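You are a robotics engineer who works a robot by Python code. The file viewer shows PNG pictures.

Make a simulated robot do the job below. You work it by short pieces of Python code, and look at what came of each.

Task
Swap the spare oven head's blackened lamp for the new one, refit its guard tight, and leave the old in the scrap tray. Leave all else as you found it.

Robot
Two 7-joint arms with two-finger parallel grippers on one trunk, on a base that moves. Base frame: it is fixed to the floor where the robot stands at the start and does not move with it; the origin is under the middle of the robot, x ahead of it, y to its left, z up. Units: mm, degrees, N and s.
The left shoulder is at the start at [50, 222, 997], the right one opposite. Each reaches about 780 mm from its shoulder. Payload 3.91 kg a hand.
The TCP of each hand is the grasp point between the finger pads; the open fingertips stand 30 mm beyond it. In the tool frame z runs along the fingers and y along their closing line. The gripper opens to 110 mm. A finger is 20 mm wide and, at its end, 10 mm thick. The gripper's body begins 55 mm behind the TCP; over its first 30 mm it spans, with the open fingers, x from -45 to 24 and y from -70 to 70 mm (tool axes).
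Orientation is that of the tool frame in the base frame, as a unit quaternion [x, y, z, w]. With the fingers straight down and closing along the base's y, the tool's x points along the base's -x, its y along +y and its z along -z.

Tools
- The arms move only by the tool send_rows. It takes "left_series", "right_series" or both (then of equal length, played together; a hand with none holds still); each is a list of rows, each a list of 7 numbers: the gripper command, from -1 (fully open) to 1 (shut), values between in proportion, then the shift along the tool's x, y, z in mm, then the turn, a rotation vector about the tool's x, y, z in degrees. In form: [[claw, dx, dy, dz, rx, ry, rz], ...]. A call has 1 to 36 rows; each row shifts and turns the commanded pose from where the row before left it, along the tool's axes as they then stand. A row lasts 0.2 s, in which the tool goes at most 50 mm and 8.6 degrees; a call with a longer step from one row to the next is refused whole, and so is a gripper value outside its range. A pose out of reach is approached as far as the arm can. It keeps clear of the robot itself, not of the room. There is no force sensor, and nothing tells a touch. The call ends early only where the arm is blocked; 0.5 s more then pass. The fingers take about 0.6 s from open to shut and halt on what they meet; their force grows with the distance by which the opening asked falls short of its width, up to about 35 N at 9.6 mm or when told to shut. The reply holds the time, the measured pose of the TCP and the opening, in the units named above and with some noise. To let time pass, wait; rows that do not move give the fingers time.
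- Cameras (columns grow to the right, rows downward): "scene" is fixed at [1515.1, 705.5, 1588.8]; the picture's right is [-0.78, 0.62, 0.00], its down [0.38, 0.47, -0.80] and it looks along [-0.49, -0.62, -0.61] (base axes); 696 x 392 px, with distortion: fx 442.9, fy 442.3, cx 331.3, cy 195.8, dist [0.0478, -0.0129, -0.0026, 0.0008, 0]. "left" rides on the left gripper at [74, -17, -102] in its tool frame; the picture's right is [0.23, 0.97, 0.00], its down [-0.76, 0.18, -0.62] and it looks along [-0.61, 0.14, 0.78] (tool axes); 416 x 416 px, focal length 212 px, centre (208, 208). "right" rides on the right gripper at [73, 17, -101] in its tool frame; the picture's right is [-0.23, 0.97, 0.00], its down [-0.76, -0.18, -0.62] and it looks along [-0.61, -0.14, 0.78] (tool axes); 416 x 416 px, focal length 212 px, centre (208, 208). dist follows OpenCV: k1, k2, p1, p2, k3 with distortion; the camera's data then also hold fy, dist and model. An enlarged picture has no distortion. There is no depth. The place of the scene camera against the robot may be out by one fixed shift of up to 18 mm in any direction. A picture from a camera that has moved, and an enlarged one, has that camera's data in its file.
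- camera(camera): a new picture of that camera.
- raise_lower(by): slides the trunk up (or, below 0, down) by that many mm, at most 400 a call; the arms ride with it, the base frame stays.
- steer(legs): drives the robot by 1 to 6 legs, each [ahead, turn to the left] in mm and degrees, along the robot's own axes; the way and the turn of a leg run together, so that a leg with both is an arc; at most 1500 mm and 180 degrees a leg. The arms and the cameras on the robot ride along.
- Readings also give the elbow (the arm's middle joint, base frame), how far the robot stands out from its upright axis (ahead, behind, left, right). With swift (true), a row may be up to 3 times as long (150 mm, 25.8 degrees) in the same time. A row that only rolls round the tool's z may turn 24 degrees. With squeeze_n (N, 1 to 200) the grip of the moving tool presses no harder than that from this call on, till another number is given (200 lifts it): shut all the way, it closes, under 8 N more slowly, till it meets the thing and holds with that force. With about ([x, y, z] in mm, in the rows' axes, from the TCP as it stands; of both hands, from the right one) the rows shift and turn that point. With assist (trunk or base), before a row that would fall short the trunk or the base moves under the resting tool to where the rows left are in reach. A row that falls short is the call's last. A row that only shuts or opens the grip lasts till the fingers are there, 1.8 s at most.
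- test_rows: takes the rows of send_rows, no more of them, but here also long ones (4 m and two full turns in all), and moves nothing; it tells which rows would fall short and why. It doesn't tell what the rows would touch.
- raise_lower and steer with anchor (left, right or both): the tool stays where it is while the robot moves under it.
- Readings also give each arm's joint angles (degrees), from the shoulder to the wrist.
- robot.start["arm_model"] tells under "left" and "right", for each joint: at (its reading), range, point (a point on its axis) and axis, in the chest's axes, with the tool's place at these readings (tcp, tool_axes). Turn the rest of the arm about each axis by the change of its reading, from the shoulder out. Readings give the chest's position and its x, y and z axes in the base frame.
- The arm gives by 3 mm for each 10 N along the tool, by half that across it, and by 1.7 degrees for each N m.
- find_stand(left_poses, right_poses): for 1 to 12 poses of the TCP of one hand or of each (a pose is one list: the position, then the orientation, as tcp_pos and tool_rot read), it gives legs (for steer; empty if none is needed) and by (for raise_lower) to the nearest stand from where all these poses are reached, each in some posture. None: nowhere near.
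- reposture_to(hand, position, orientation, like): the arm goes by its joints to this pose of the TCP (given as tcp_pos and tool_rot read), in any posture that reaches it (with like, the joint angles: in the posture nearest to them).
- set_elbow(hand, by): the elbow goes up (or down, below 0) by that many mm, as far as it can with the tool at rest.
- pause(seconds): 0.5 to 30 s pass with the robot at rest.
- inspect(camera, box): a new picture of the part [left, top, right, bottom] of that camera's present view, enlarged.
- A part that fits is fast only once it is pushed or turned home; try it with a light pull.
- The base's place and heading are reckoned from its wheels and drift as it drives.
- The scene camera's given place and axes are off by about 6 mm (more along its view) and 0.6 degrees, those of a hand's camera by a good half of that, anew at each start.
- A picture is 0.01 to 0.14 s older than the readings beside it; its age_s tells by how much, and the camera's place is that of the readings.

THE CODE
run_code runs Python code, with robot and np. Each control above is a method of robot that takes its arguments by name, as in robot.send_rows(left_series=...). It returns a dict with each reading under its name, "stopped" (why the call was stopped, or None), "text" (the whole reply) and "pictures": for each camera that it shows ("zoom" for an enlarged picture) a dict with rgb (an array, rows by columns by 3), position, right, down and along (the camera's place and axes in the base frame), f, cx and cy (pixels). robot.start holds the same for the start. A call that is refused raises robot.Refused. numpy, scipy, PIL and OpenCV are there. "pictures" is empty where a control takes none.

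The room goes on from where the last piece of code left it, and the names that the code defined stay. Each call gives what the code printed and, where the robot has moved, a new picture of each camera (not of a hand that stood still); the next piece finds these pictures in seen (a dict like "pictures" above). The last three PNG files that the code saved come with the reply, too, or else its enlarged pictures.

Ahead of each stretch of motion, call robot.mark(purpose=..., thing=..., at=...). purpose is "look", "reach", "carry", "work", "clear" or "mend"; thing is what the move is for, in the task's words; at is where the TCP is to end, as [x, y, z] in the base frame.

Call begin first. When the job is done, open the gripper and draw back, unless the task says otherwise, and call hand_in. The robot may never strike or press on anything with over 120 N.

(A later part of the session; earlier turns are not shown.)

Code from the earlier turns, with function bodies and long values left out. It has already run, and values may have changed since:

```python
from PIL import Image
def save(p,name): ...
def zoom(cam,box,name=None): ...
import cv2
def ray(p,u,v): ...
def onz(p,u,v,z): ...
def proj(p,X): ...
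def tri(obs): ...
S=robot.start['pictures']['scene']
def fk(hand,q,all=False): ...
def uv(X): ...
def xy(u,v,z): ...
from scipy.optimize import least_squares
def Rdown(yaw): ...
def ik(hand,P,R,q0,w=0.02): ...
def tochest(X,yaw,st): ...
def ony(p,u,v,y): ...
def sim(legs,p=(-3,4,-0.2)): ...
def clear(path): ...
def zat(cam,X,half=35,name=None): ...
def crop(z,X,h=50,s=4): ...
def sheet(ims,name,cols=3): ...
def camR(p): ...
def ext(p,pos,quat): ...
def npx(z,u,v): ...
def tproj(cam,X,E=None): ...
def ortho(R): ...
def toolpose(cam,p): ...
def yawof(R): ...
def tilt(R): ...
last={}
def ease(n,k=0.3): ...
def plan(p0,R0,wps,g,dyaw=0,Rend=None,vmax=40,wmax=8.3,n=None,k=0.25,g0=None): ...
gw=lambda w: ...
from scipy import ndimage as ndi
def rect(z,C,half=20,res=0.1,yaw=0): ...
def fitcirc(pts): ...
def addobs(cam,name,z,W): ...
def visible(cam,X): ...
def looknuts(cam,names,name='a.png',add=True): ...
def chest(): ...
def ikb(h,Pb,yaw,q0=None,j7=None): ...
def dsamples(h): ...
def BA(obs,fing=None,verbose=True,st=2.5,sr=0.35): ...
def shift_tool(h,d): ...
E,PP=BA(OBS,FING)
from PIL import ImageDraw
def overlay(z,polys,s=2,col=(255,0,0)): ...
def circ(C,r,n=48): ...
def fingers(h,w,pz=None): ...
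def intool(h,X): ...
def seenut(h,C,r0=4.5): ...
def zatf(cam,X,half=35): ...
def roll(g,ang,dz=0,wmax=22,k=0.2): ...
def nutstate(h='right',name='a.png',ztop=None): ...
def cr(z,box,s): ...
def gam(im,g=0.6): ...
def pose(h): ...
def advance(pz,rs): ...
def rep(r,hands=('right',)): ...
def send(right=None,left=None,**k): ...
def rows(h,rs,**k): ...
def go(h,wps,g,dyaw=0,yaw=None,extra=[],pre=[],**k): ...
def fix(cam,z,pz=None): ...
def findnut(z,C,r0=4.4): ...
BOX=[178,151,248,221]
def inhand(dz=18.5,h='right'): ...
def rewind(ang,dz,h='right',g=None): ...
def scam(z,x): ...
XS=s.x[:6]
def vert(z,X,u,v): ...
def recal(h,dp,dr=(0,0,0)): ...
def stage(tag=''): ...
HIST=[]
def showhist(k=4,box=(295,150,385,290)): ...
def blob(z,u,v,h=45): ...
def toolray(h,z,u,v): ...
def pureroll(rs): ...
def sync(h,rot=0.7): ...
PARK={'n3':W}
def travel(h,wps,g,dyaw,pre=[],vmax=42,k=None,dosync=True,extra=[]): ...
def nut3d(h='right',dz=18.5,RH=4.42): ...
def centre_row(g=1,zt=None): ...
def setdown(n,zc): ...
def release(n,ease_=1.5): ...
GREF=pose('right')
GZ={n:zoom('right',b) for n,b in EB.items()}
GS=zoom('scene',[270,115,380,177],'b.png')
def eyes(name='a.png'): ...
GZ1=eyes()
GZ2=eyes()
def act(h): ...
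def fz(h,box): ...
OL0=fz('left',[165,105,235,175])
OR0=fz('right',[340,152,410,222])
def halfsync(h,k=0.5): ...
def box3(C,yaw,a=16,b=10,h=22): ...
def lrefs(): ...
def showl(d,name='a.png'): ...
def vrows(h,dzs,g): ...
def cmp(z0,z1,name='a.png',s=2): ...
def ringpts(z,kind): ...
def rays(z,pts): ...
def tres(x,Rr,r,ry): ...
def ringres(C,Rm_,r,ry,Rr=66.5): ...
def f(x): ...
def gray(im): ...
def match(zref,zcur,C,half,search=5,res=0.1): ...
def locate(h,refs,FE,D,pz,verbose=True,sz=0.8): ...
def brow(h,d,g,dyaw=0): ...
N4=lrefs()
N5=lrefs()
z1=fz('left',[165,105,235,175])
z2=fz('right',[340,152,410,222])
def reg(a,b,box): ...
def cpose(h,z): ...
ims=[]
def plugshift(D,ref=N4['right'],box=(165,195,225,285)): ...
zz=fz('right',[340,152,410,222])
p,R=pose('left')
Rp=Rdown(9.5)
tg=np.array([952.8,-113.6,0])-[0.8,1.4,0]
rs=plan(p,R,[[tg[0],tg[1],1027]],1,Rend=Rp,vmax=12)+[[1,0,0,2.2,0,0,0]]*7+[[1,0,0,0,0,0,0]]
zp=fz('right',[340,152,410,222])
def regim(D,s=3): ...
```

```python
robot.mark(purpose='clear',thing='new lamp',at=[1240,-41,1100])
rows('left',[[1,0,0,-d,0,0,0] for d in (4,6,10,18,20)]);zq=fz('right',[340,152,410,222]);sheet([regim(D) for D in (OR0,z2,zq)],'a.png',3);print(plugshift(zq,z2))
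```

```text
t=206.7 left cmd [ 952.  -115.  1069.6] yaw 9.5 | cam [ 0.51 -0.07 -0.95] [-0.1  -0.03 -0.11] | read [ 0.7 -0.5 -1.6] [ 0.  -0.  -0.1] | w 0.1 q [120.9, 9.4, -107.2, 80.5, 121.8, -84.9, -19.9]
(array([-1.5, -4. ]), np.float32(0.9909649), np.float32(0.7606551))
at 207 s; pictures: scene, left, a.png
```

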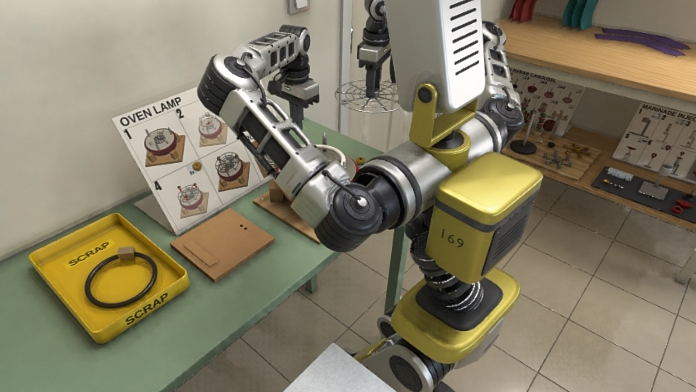

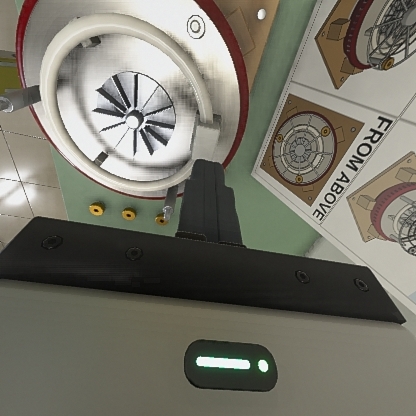

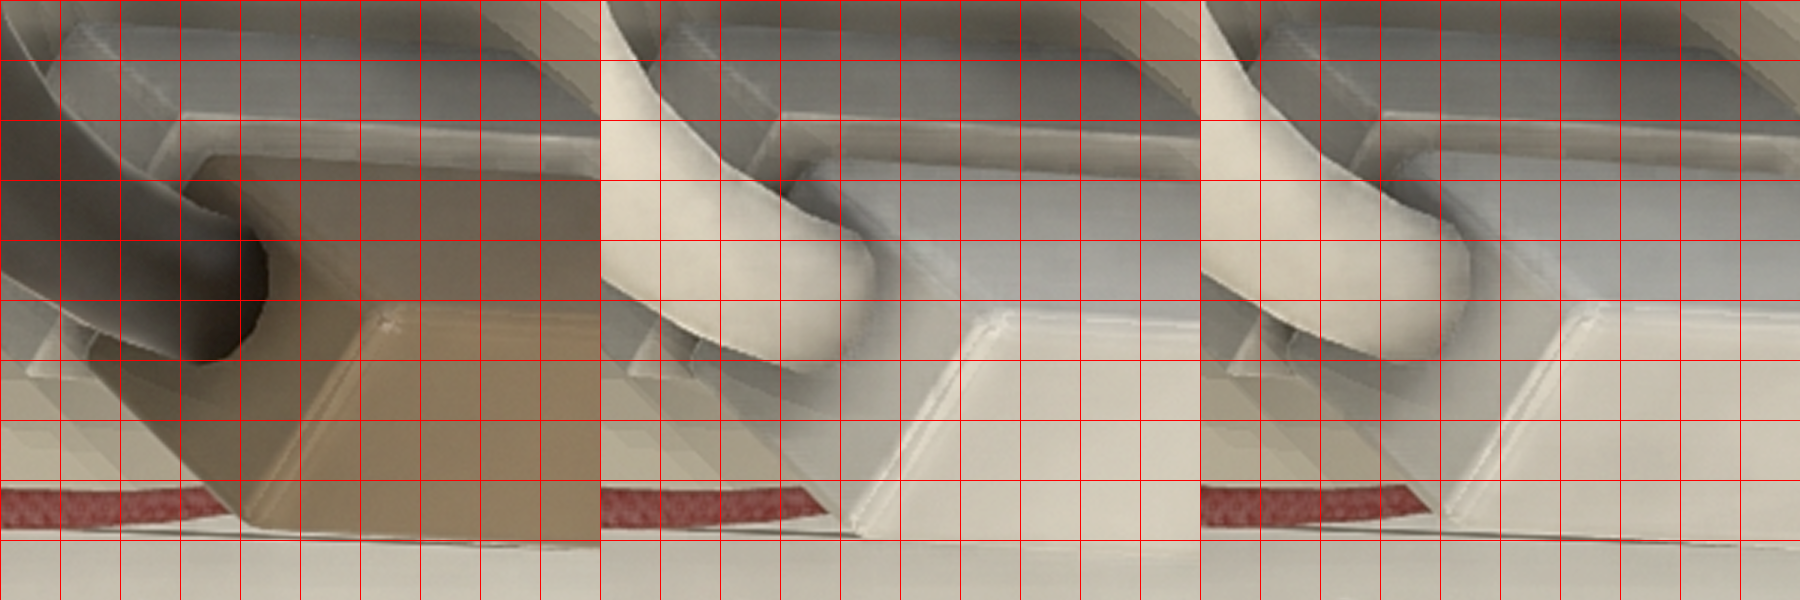

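```python
robot.mark(purpose='carry',thing='guard',at=[942.4,-47.5,1036])
pl,Rl=pose('left');pr,Rr_=pose('right')
ll=plan(pl,Rl,[[1050,-95,1095],[1240,-41,1100]],gw(110),dyaw=0,vmax=38)
Rg=GREF[1];tg=GREF[0]+[0,-0.5,24]
rr=[[1,0,0,0,0,0,0]]*2+plan(pr,Rr_,[[tg[0],tg[1],1110],tg],1,dyaw=yawof(Rg)-yawof(Rr_),Rend=Rg,vmax=26,k=.3)+[[1,0,0,0,0,0,0]]
ll+=[[gw(110),0,0,0,0,0,0]]*(len(rr)-len(ll))
print(len(ll),min(np.linalg.norm((advance((pl,Rl),ll[:i])[0]-advance((pr,Rr_),rr[:i])[0])[:2]) for i in range(len(ll))))
t=robot.test_rows(left_series=ll,right_series=rr)['text'];print(t)
if t=='every row is in reach':
    send(right=rr,left=ll);G3Z=eyes();zoom('scene',[270,115,380,177],'b.png')
```

```text
18 233.3430950339015
every row is in reach
t=210.6 right cmd [ 942.42  -47.76 1059.4 ] yaw 106.1 | cam [ 0.21  2.02 -0.53] [-0.42 -0.18  0.08] | read [ 0.08  1.26 -0.1 ] [-0.47 -0.27  0.  ] | w 33.6 q [109.8, 17.1, -89.2, 99.5, -70.5, 93.1, -108.7]
t=210.6 left cmd [1240.  -41. 1100.] yaw 9.5 | cam [ 2.77  2.05 -1.22] [-0.04  0.01 -0.04] | read [ 1.7  3.4 -1.4] [-0.01  0.11 -0.1 ] | w 110.0 q [134.3, 60.5, -113.9, 106.0, 114.2, -99.2, -41.9]
at 211 s; pictures: scene, right, left, a.png, b.png
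```

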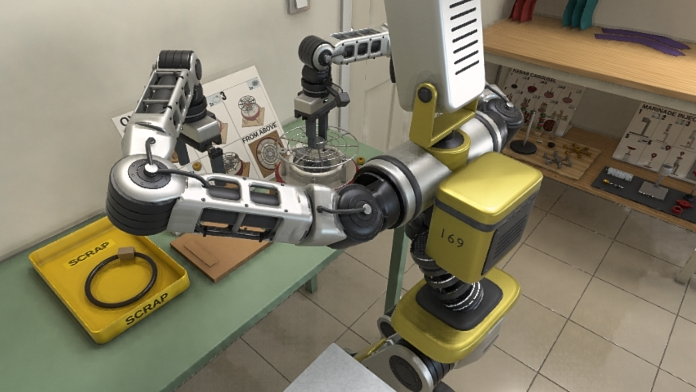

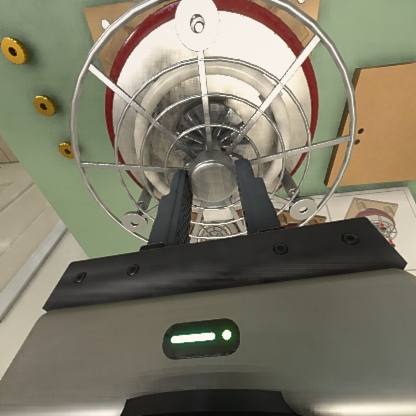

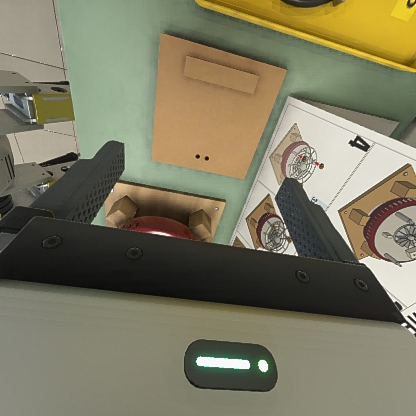

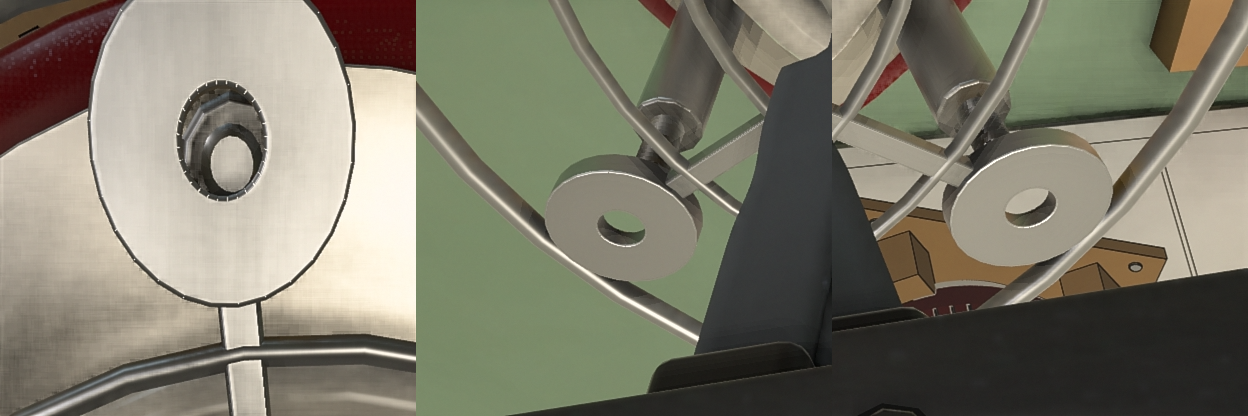

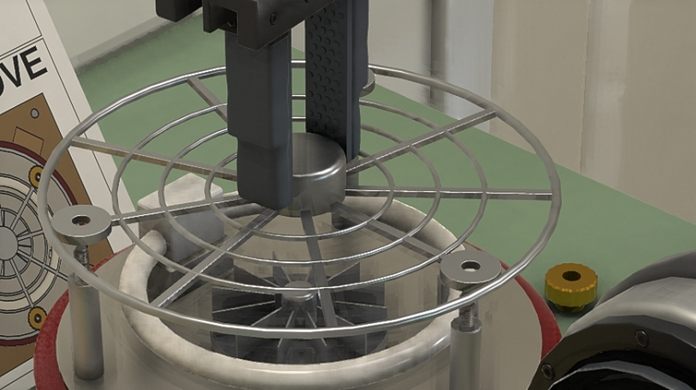

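```python
def ontz(h,z,u,v,tz): t,d=toolray(h,z,u,v);return t+d*(tz-t[2])
EY={n:ontz('right',G3Z[n],*px,33.5) for n,px in (('n3',(221.5,141)),('n1',(206,228.5)),('n2',(198.5,207)))}
print(EY,[np.linalg.norm(EY[a]-EY[b]) for a,b in (('n1','n2'),('n2','n3'),('n1','n3'))])
print('seated: stud tops',[ontz('right',GZ[n],*px,23.7)-EY[n] for n,px in (('n3',(221.5,127)),('n1',(191,272)),('n2',(228,250)))])
print('8mm up: stud tops',[ontz('right',GZ1[n],*px,32.2)-EY[n] for n,px in (('n3',(226,130)),('n1',(205,231)),('n2',(207,210)))])
print('now n3',ontz('right',G3Z['n3'],231,162,46.5)-EY['n3'])
ims=[]
for Z,h_ in ((GZ2,1054.7),(G3Z,1059.1)):
    for n in ('n1','n2'):
        z=fix('right',Z[n],(np.array([0,0,h_]),Rdown(0)));c=Rdown(0)@EY[n];im,_=rect(z,[c[0],c[1],998.8],14,0.06,0);im=gam(Image.fromarray(im),.7);dr=ImageDraw.Draw(im)
        m=14/0.06;dr.ellipse([m-6.3/.06,m-6.3/.06,m+6.3/.06,m+6.3/.06],outline=(255,0,0));ims.append(im)
sheet(ims,'a.png',2)
```

```text
{'n3': array([86.15, 10.74, 33.5 ]), 'n1': array([-32.46, -78.34,  33.5 ]), 'n2': array([-50.18,  68.75,  33.5 ])} [np.float64(148.15653286207728), np.float64(148.16392606346417), np.float64(148.33570311164718)]
seated: stud tops [array([ 0.27,  0.45, -9.8 ]), array([ 0.33,  0.66, -9.8 ]), array([ 0.19,  0.54, -9.8 ])]
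8mm up: stud tops [array([ 0.52,  0.57, -1.3 ]), array([ 0.59,  0.49, -1.3 ]), array([ 0.35,  0.71, -1.3 ])]
now n3 [-0.92  0.17 13.  ]
at 211 s; pictures: a.png
```

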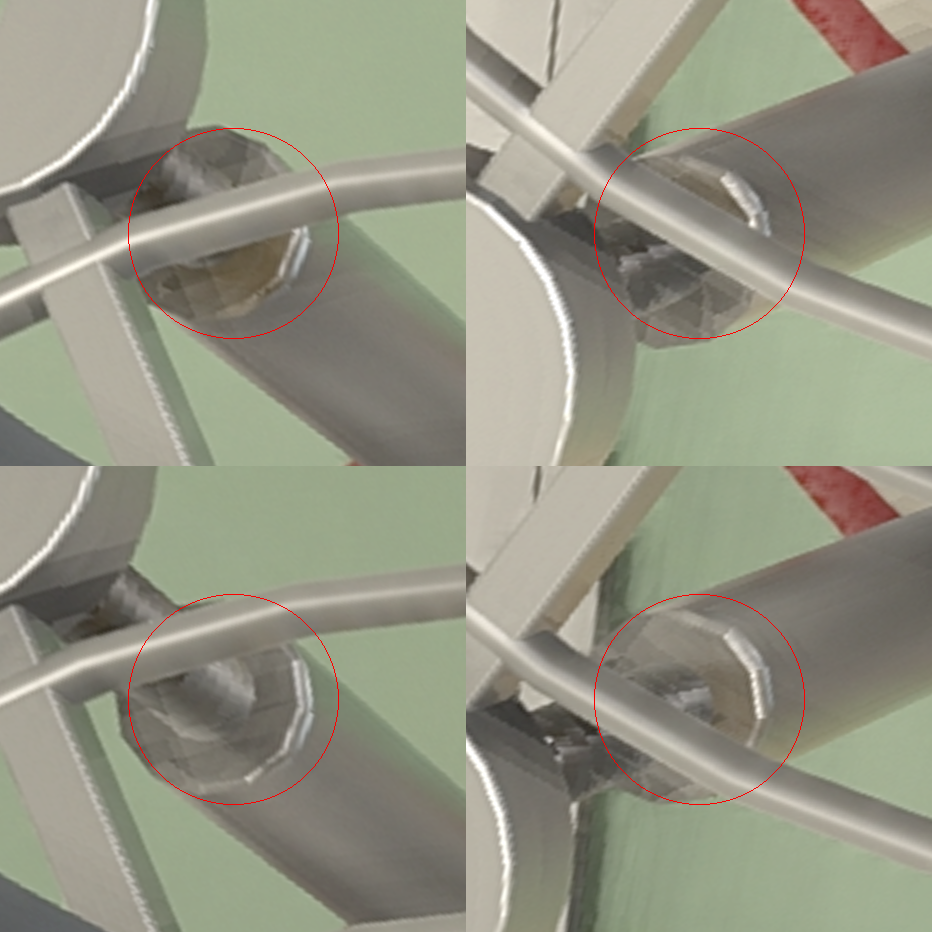

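```python
rows('right',[[1,-0.5,0.1,2.5,0,0,0],[1,-0.5,0.05,2.5,0,0,0],[1,0,0,2,0,0,0],[1,0,0,0,0,0,0]])
G4Z=eyes('b.png');hz=act('right')[0][2];print(hz)
def studview(Z,h_,name='a.png'):
    ims=[]
    for n,zz,r_ in (('n3',1012.6,2.1),('n1',998.8,5.8),('n2',998.8,5.8)):
        z=fix('right',Z[n],(np.array([0,0,h_]),Rdown(0)));c=Rdown(0)@EY[n];im,_=rect(z,[c[0],c[1],zz],10,0.05,0);im=gam(Image.fromarray(im),.7);dr=ImageDraw.Draw(im)
        m=200;dr.ellipse([m-r_/.05,m-r_/.05,m+r_/.05,m+r_/.05],outline=(255,0,0));ims.append(im)
    sheet(ims,name,3)
studview(G4Z,hz)
```

```text
t=211.7 right cmd [ 942.83  -48.66 1052.39] yaw 106.1 | cam [-0.33  1.05  1.18] [-0.35 -0.15  0.1 ] | read [-1.13 -0.64 -0.59] [-0.47 -0.27  0.  ] | w 33.6 q [109.1, 17.1, -89.7, 99.7, -71.3, 92.6, -108.8]
1052.6864693613759
at 212 s; pictures: scene, right, b.png, a.png
```

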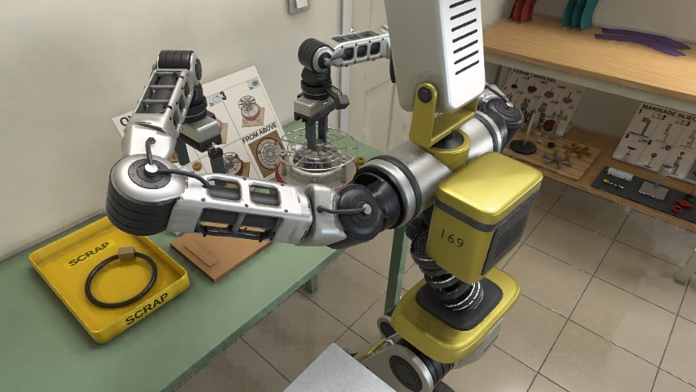

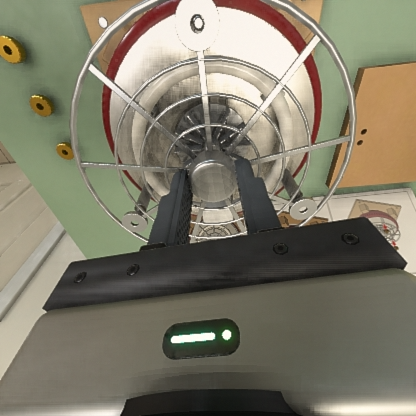

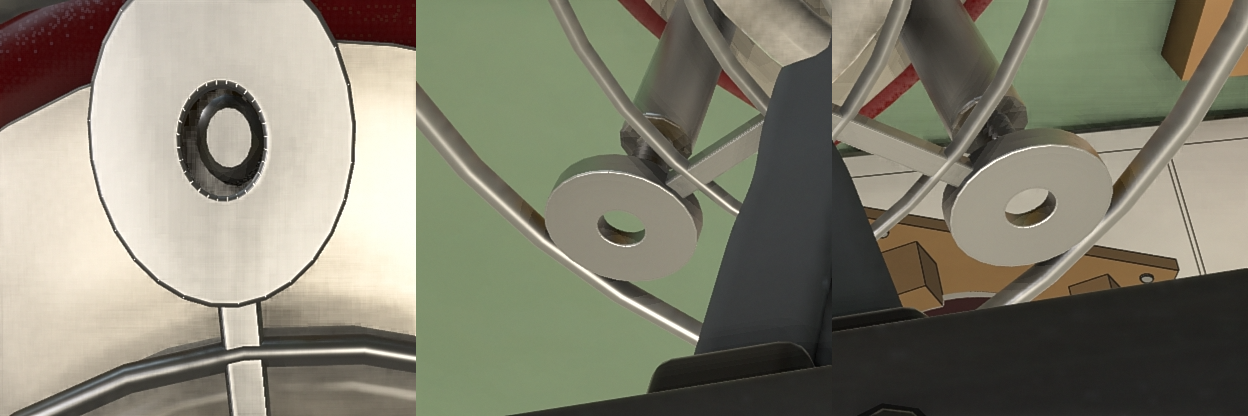

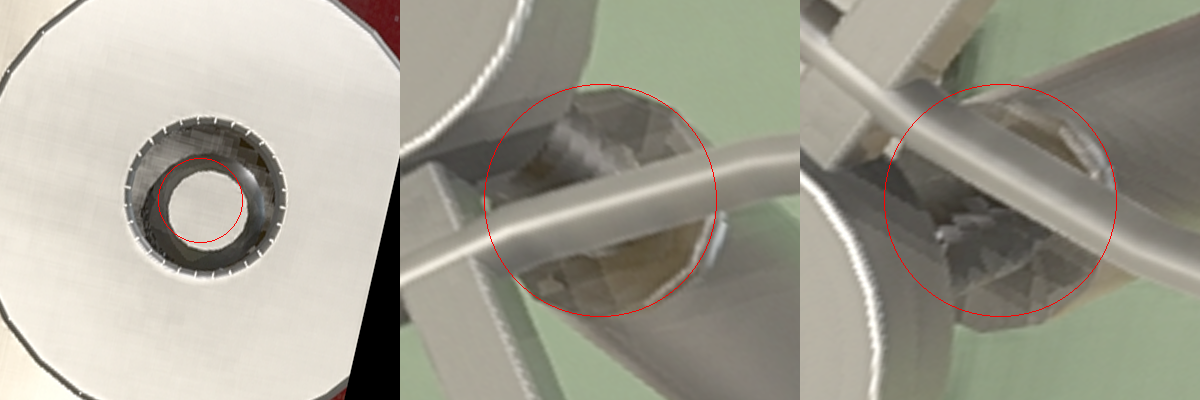

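```python
rows('right',[[1,0.25,0.4,1.5,0,0,0]]+[[1,0,0,1.9,0,0,0]]*4);G5Z=eyes('b.png');zoom('scene',[270,115,380,177],'a.png')
```

```text
t=213.0 right cmd [ 943.14  -48.28 1043.29] yaw 106.1 | cam [-0.98 -0.57  1.28] [-0.42 -0.21 -0.09] | read [-1.44 -0.32  0.41] [-0.47 -0.27  0.  ] | w 33.6 q [108.3, 17.2, -90.2, 100.2, -72.2, 91.8, -108.5]
at 213 s; pictures: scene, right, b.png, a.png
```

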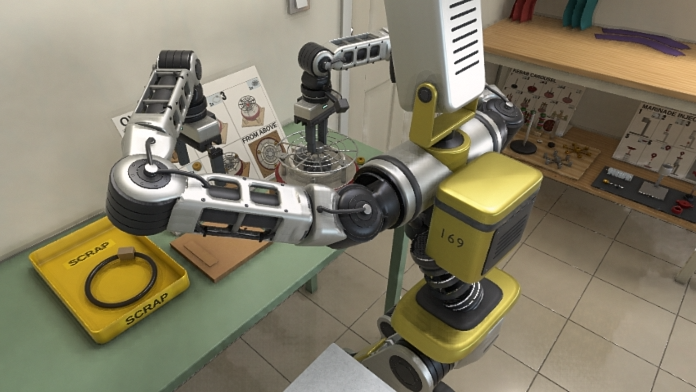

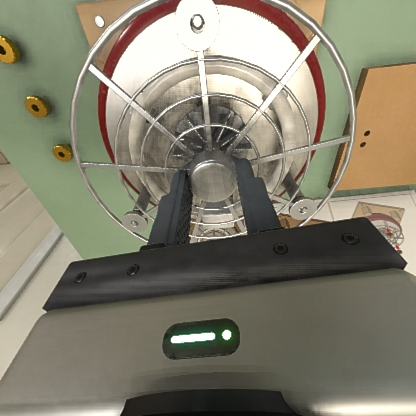

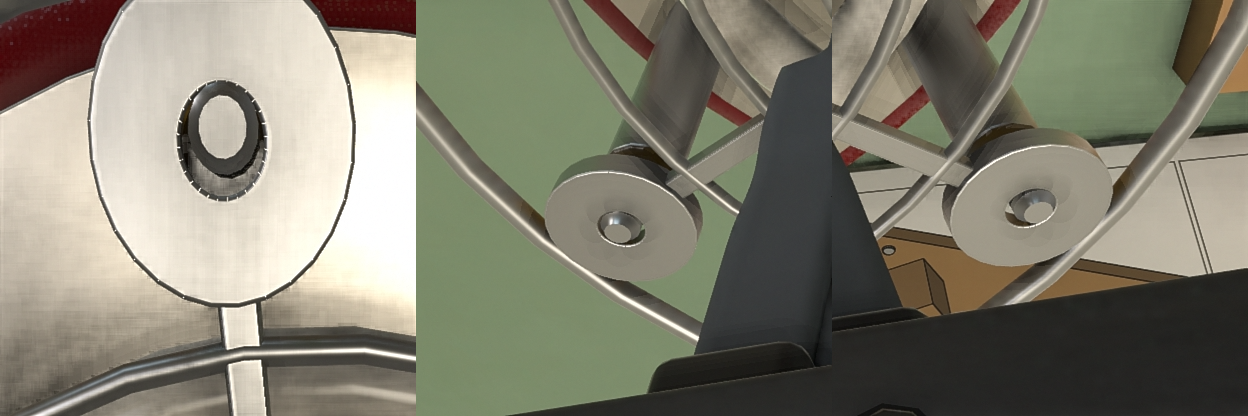

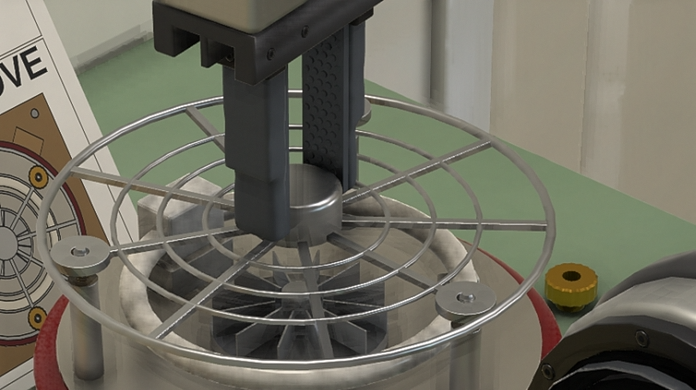

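```python
rows('right',[[1,0.3,0.2,2.2,0,0,0]]+[[1,0,0,2.2,0,0,0]]*3+[[1,0,0,1.5,0,0,0]]);G6Z=eyes('b.png');zs_=zoom('scene',[270,115,380,177]);sheet([Image.fromarray(x['rgb']) for x in (GS,zs_)],'a.png',1)
```

```text
t=214.2 right cmd [ 943.23  -47.91 1032.99] yaw 106.1 | cam [-2.4  -0.33  3.97] [-0.41 -0.26 -0.1 ] | read [-1.23 -0.39  2.91] [-0.63 -0.29  0.  ] | w 33.6 q [107.4, 17.4, -90.7, 100.9, -73.1, 91.0, -108.1]
at 214 s; pictures: scene, right, b.png, a.png
```

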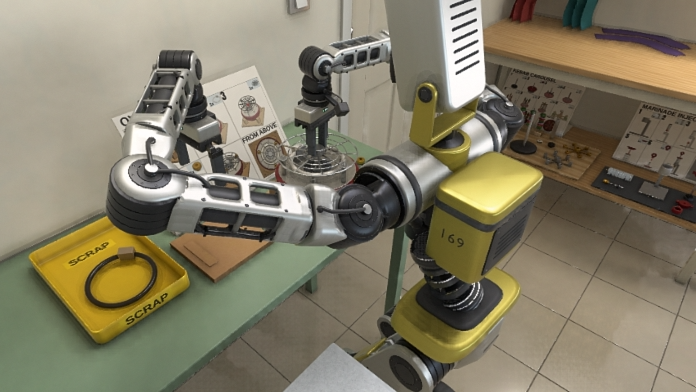

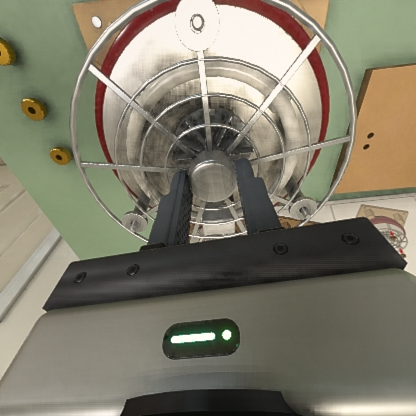

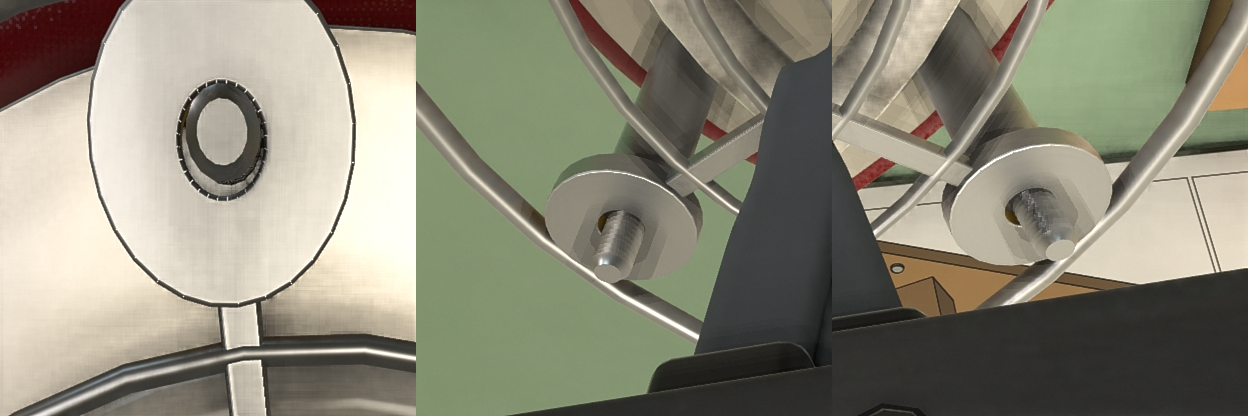

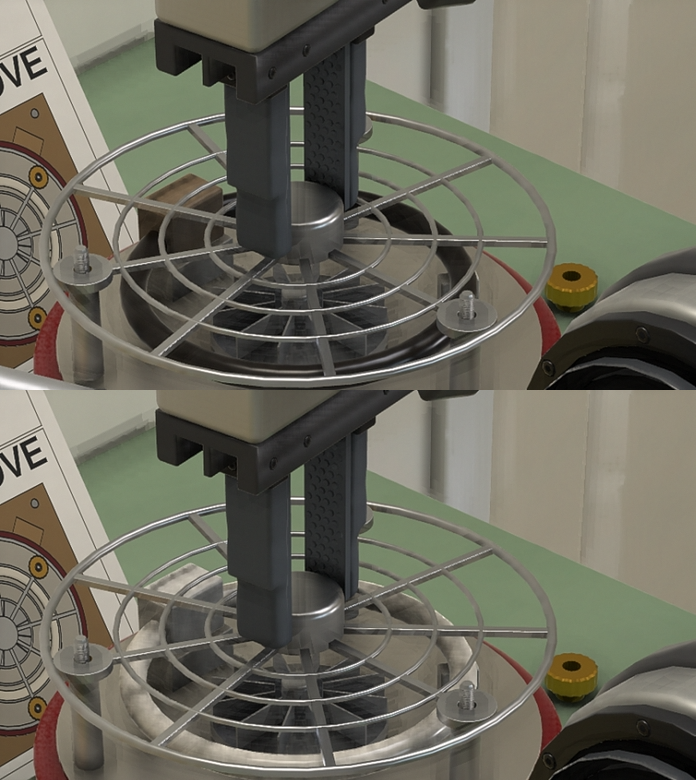

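```python
robot.mark(purpose='clear',thing='guard',at=[942,-48,1060])
G4=gw(44)
rows('right',[[1,0.3,-1.2,-2.5,0,0,0],[G4,0,0,0,0,0,0]]);G7Z=eyes('b.png')
def fitedge(z,C,r0,band=1.6,angs=None,fixr=None,res=0.05,dark=False):
    half=r0+band+3;im,_=rect(z,C,half,res);f=cv2.GaussianBlur(np.log(im.astype(np.float32)+15),(0,0),1.5);c=np.array([half/res-.5]*2)
    an=np.radians(np.arange(0,360,4.) if angs is None else angs)
    for it in range(3):
        b=band if it==0 else 0.6;rs=np.arange(r0-b,r0+b,res/2)/res;pts=[]
        pr=np.stack([ndi.map_coordinates(f[...,k],[c[1]-np.outer(np.sin(an),rs),c[0]+np.outer(np.cos(an),rs)],order=1) for k in range(3)],-1)
        g=np.linalg.norm(np.gradient(pr,axis=1),axis=2);ii=g.argmax(1);pts=c+rs[ii][:,None]*np.c_[np.cos(an),-np.sin(an)]
        fr=(lambda p:np.hypot(*(pts-p[:2]).T)-(fixr/res if fixr else p[2]))
        s=least_squares(fr,[*c,r0/res],loss='cauchy',f_scale=2);c=s.x[:2];r0=fixr or s.x[2]*res
    v=gam(Image.fromarray(im),.8);d=ImageDraw.Draw(v)
    for q in pts:d.ellipse([q[0]-1,q[1]-1,q[0]+1,q[1]+1],fill=(0,0,255))
    d.ellipse([c[0]-r0/res,c[1]-r0/res,c[0]+r0/res,c[1]+r0/res],outline=(255,0,0))
    return np.array([C[0]+(c[0]+.5)*res-half,C[1]-((c[1]+.5)*res-half),C[2]]),r0,np.median(np.abs(s.fun))*res,v.resize((400,400))
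pa=(np.array([942.1,-47.7,1036.3]),pose('right')[1]);ims=[];EYE={};STUD={}
for n in ('n3','n1','n2'):
    z=fix('right',G7Z[n],pa);c0=pa[0]+pa[1]@EY[n];c0[2]=1002.8
    W,r_,e,v=fitedge(z,c0,11.3,1.2);ims.append(v);EYE[n]=W
    W2,r2,e2,v=fitedge(z,[c0[0],c0[1],1012.6],2.0,1.0);ims.append(v);STUD[n]=W2;print(n,W,r_,e,W2,r2,e2,W2-W)
sheet(ims[::2]+ims[1::2],'a.png',3)
```

```text
t=215.1 right cmd [ 942.    -47.96 1035.5 ] yaw 106.1 | cam [0.37 1.5  0.69] [-0.43 -0.32  0.  ] | read [-1.2  -0.34 -0.6 ] [-0.63 -0.29  0.  ] | w 43.4 q [107.4, 17.7, -90.8, 101.3, -73.2, 90.9, -108.0]
n3 [ 929.64   38.19 1002.8 ] 11.391102724041726 0.08699424398675078 [ 929.12   37.93 1012.6 ] 2.745427848911078 0.24629968355696816 [-0.52 -0.26  9.8 ]
n1 [ 876.52 -101.4  1002.8 ] 11.306237066343124 0.10757581343688899 [ 876.13  -99.97 1012.6 ] 1.9092107372009997 0.2725863803213473 [-0.39  1.43  9.8 ]
n2 [1021.49  -77.52 1002.8 ] 11.396108476640538 0.3397689407785855 [1021.54  -77.14 1012.6 ] 2.3912754552718094 0.2593442133855966 [0.05 0.38 9.8 ]
at 215 s; pictures: scene, right, b.png, a.png
```

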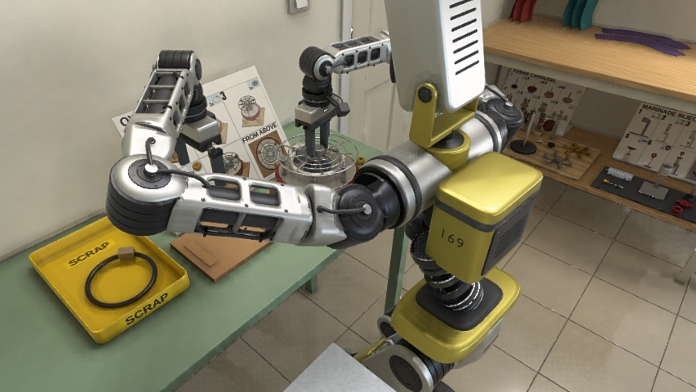

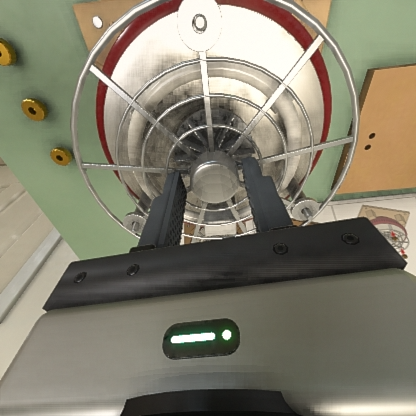

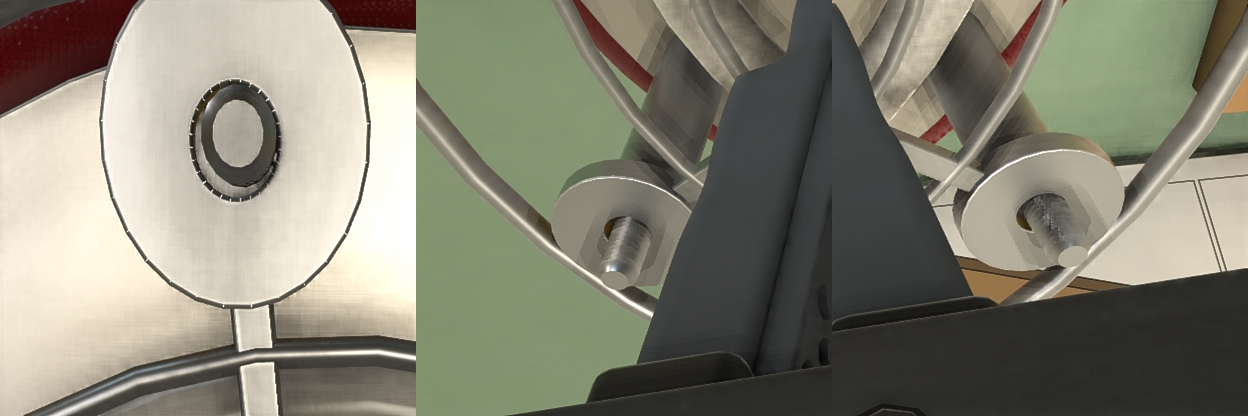

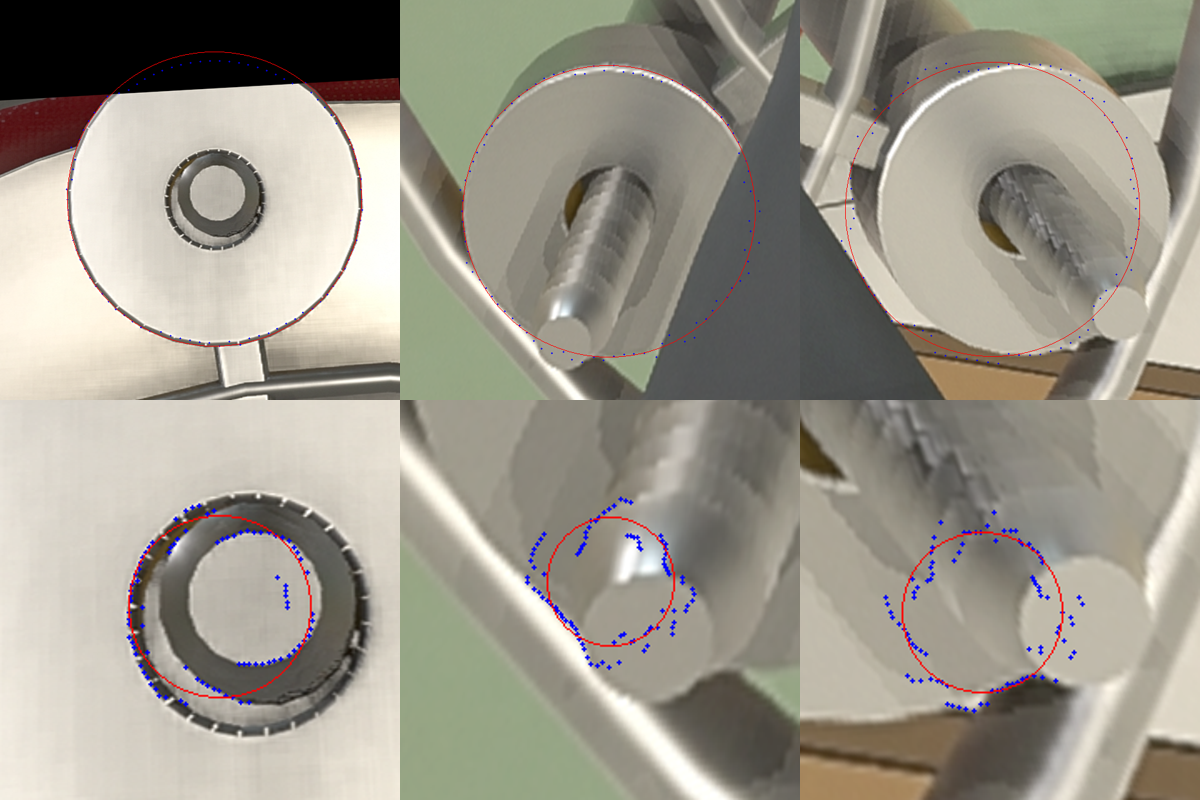

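```python
def fetch(n,yaw=105):
    c=PARK[n];robot.mark(purpose='reach',thing='guard nut',at=[c[0],c[1],883]);p,R=pose('right')
    up=[[G4,0,0,-d,0,0,0] for d in (4,10)];p1,R1=advance((p,R),up)
    dy=YAWD
    rs=up+plan(p1,R1,[[p1[0],p1[1],1085],[c[0]+15,c[1],1080],[c[0],c[1],965],[c[0],c[1],906]],G4,dyaw=dy,vmax=40,wmax=8.55,k=0.25 if abs(dy)<200 else 0.1)+[[G4,0,0,0,0,0,0]]
    t=robot.test_rows(right_series=rs)['text']
    if t!='every row is in reach' or len(rs)>36: print(len(rs),t);return
    rows('right',rs)
    z=fix('right',zatf('right',c),act('right'));W,r_,e,im=findnut(z,c,4.4);print('nut at',W,r_,e);im.save('a.png')
    if e>0.15 or np.linalg.norm(W-c)>5: return
    PARK[n]=W;halfsync('right')
    go('right',[[W[0],W[1],893],[W[0],W[1],883.3]],gw(36),vmax=9,extra=[[gw(36),0,0,0,0,0,0]])
    return centre_row(gw(36))
YAWD=105-yawof(pose('right')[1]);cr_=fetch('n3');print(cr_)
```

```text
t=218.7 right cmd [710.94   7.96 906.  ] yaw 105.0 | cam [ 0.75 -0.85 -0.89] [-0.13 -0.18  0.14] | read [-0.14 -1.56 -0.4 ] [-0.14 -0.18  0.11] | w 43.4 q [89.8, 68.2, -97.7, 135.5, -95.8, 84.3, -123.2]
nut at [711.49   9.91 864.5 ] 4.424220146841576 0.07328314395572413
t=219.9 right cmd [711.49   9.91 883.3 ] yaw 105.1 | cam [-0.76  0.98  0.83] [-0.14 -0.2  -0.  ] | read [-1.19 -0.61  0.8 ] [-0.21 -0.27  0.05] | w 35.9 q [88.3, 68.0, -101.6, 135.4, -100.0, 81.0, -122.5]
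  nut in tool [-0.11  0.54 18.5 ] r 4.398 e 0.06 by size [-0.51  0.48 19.13]
[0.34545454545454546, np.float64(-0.0), np.float64(0.0), 0, 0, 0, 0]
at 220 s; pictures: scene, right, a.png
```

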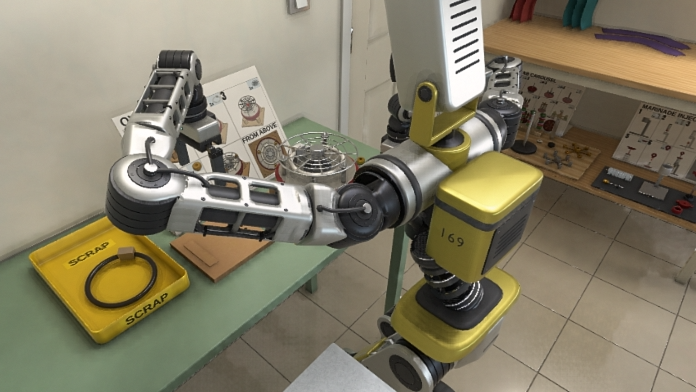

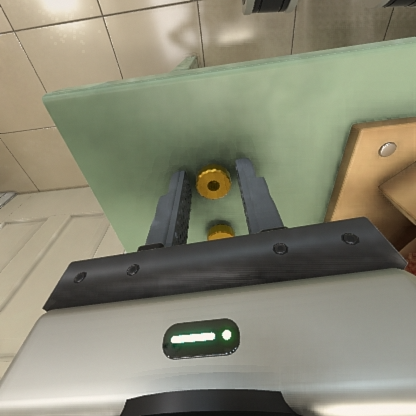

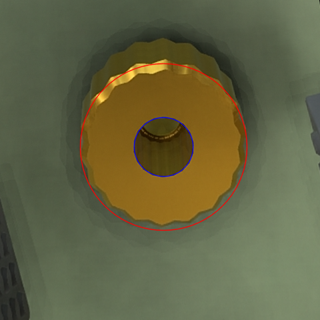

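```python
SP={'n3':np.array([928.6,37.7]),'n1':np.array([874.9,-102.7]),'n2':np.array([1023.0,-78.2])}
def bring(n,yaw):
    rows('right',[[1,0,0,0,0,0,0]]);X,Xs,e,z=nut3d()
    if not 21<last['right_width']<25.5 or e>0.15: print('grip?');return
    c=SP[n];robot.mark(purpose='carry',thing='guard nut onto its stud',at=[c[0],c[1],1040]);p,R=pose('right')
    up=[[1,0,0,-d,0,0,0] for d in (4,10)];p1,R1=advance((p,R),up)
    rs=up+plan(p1,R1,[[p1[0],p1[1],1000],[p1[0]+20,p1[1],1090],[c[0],c[1],1090],[c[0],c[1],1062]],1,dyaw=yaw-yawof(R),vmax=38)+[[1,0,0,d,0,0,0] for d in (4,3,2,0)]
    t=robot.test_rows(right_series=rs)['text']
    if t!='every row is in reach': print(len(rs),t);return
    rows('right',rs);return True
def overstud(n,name='a.png'):
    X,Xs,e,_=nut3d();M=(X+Xs)/2;pa=act('right');z=fix('right',zoom('right',[175,125,245,195]),pa)
    yw=yawof(pa[1]);c0=np.r_[SP[n]-0.4,1002.8];angs=yw-13+np.arange(-75,76,3.)
    W,r_,e,v=fitedge(z,c0,11.35,2.2,angs=angs,fixr=11.35)
    W,r_,e,v=fitedge(z,W,11.35,0.7,angs=angs,fixr=11.35)
    W2,r2,e2,_=fitedge(z,W,11.35,0.5,angs=angs)
    nut=pa[0]+pa[1]@(M+[0,0,15.3]);d=W[:2]+0.4-nut[:2]
    print(' act',pa[0],'eyelet',W,'e %.2f'%e,'free fit',W2,'r %.2f'%r2,'| nut bottom',nut,'| stud - nut',d,'tool',pa[1][:2,:2].T@d)
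    u,v_=proj(scam(S,XS),[*SP[n],1015])[0];zs=scam(zoom('scene',[int(u-55),int(v_-31),int(u+55),int(v_+31)]),XS)
    sheet([Image.fromarray(z['rgb']).resize((520,520)),v.resize((520,520)),cr(zs,(283,130,413,260),4)],name,3)
    return d
if bring('n3',167): d=overstud('n3')
```

```text
t=220.5 right cmd [711.49   9.91 883.3 ] yaw 105.1 | cam [-0.55  1.06  0.95] [-0.15 -0.2   0.01] | read [-0.99 -0.51  0.9 ] [-0.21 -0.27  0.05] | w 23.3 q [88.3, 68.0, -101.6, 135.4, -100.0, 81.0, -122.5]
  nut in tool [-0.07  0.35 18.5 ] r 4.381 e 0.07 by size [-0.77  0.22 19.61]
t=224.7 right cmd [ 928.6   37.7 1053. ] yaw 167.0 | cam [-0.34  0.22  0.71] [-0.28  0.08  0.09] | read [-0.4 -0.8  1.5] [-0.35 -0.07  0.03] | w 23.3 q [108.9, 19.2, -83.6, 117.3, -68.6, 92.8, -153.1]
  nut in tool [-0.1   0.34 18.5 ] r 4.398 e 0.05 by size [-0.5   0.27 19.14]
 act [ 928.23   37.41 1054.1 ] eyelet [ 928.09   38.87 1002.8 ] e 0.07 free fit [ 927.91   38.95 1002.8 ] r 11.19 | nut bottom [ 928.59   37.45 1019.98] | stud - nut [-0.09  1.81] tool [0.49 1.75]
at 225 s; pictures: scene, right, a.png
```

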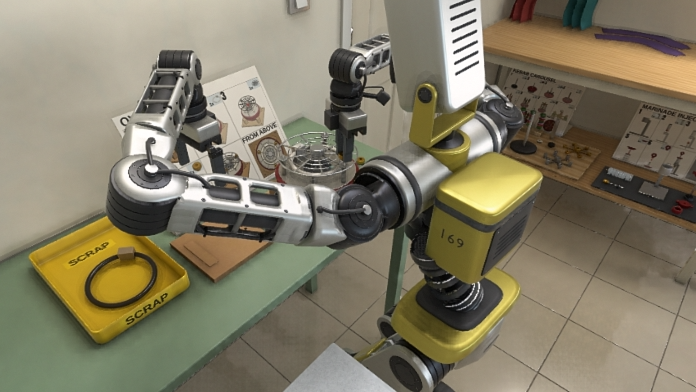

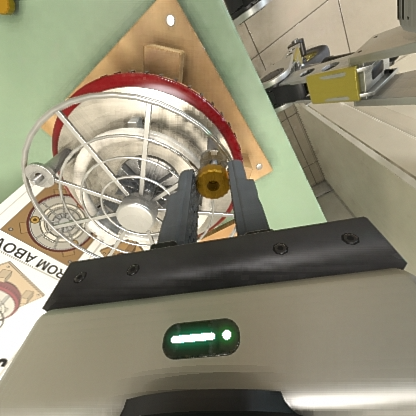

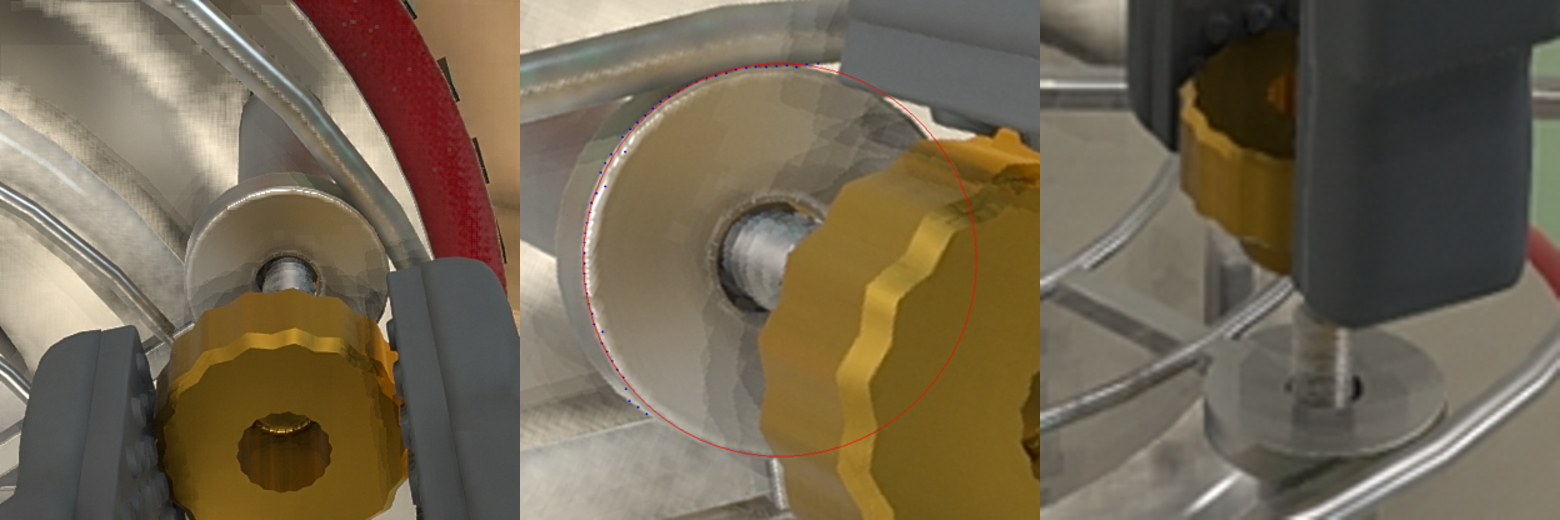

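```python
rows('right',[brow('right',[-0.1,0.9,-2.0],1),brow('right',[0,0.7,-2.0],1),brow('right',[0,0,-1.0],1),[1,0,0,0,0,0,0]]);d=overstud('n3')
```

```text
t=225.6 right cmd [ 928.5   39.3 1048. ] yaw 167.0 | cam [-0.81 -0.29  1.2 ] [-0.38  0.05  0.05] | read [-1.6  0.4  1. ] [-0.35 -0.07  0.03] | w 23.3 q [108.6, 19.3, -83.9, 118.2, -69.1, 92.3, -152.5]
  nut in tool [-0.1   0.33 18.5 ] r 4.396 e 0.05 by size [-0.54  0.26 19.19]
 act [ 927.3    39.35 1049.1 ] eyelet [ 927.92   38.46 1002.8 ] e 0.10 free fit [ 927.83   38.53 1002.8 ] r 11.28 | nut bottom [ 927.68   39.35 1014.95] | stud - nut [ 0.64 -0.5 ] tool [-0.73 -0.34]
at 226 s; pictures: scene, right, a.png
```

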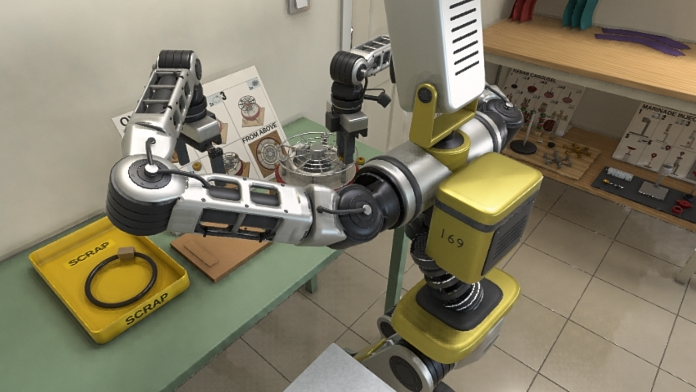

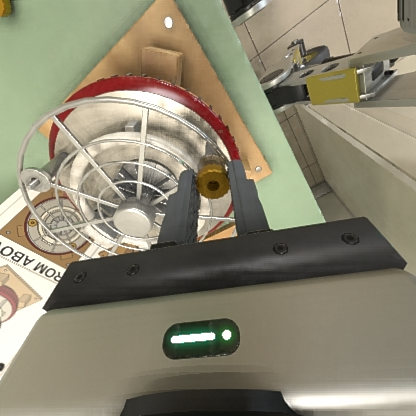

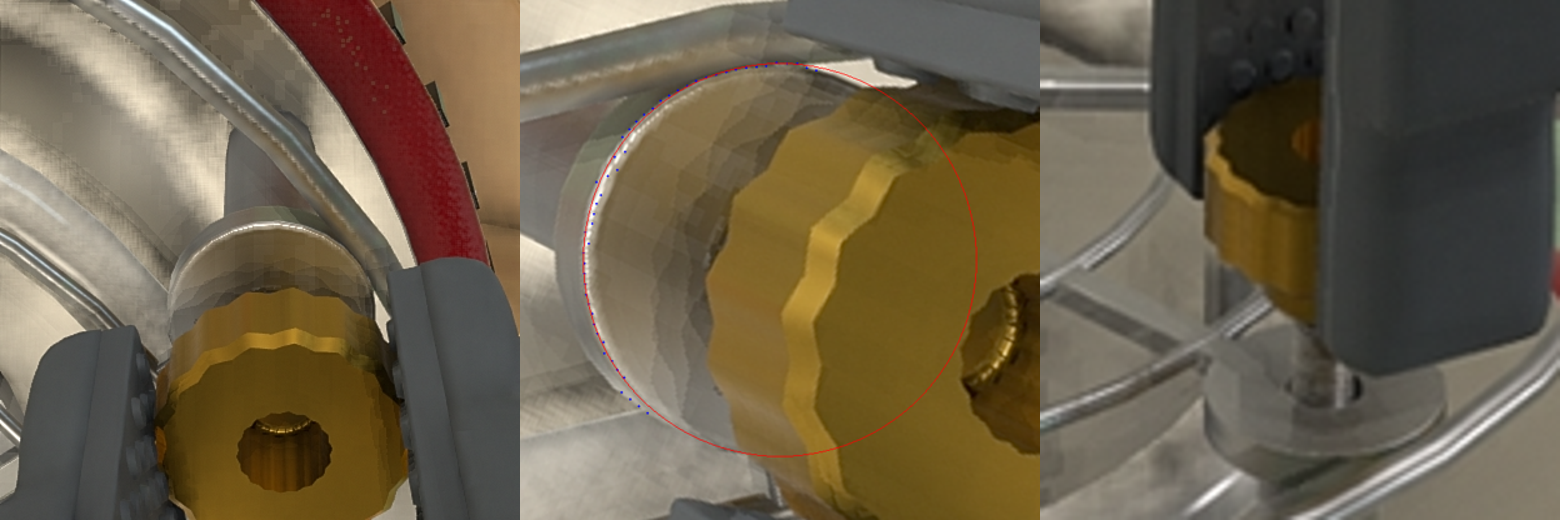

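```python
def gapview(n,name='a.png'):
    z=zoom('right',BOX);u,v_=proj(scam(S,XS),[*SP[n],1015])[0];zs=zoom('scene',[int(u-55),int(v_-31),int(u+55),int(v_+31)])
    HIST.append((z,zs));return z,zs
def showgap(k=2,name='a.png'):
    H=HIST[-k:];sheet([gam(cr(z,(95,20,325,270),2)) for z,s in H]+[cr(s,(290,130,405,255),4) for z,s in H],name,k)
rows('right',[brow('right',[0.5,-0.4,-1.5],1)]+[brow('right',[0,0,-1.85],1)]*5+[[1,0,0,0,0,0,0]]);nut3d();gapview('n3');showgap(1);print(act('right')[0])
```

```text
t=227.1 right cmd [ 929.     38.9  1037.25] yaw 167.0 | cam [-2.58 -0.46  2.79] [-0.37  0.09  0.06] | read [-1.3  -0.8   2.05] [-0.46  0.05  0.03] | w 23.0 q [107.6, 19.2, -84.7, 118.6, -70.5, 91.7, -152.3]
  nut in tool [ 0.25  0.31 18.5 ] r 4.379 e 0.07 by size [-0.49  0.18 19.68]
[ 927.06   38.27 1039.67]
at 227 s; pictures: scene, right, a.png
```

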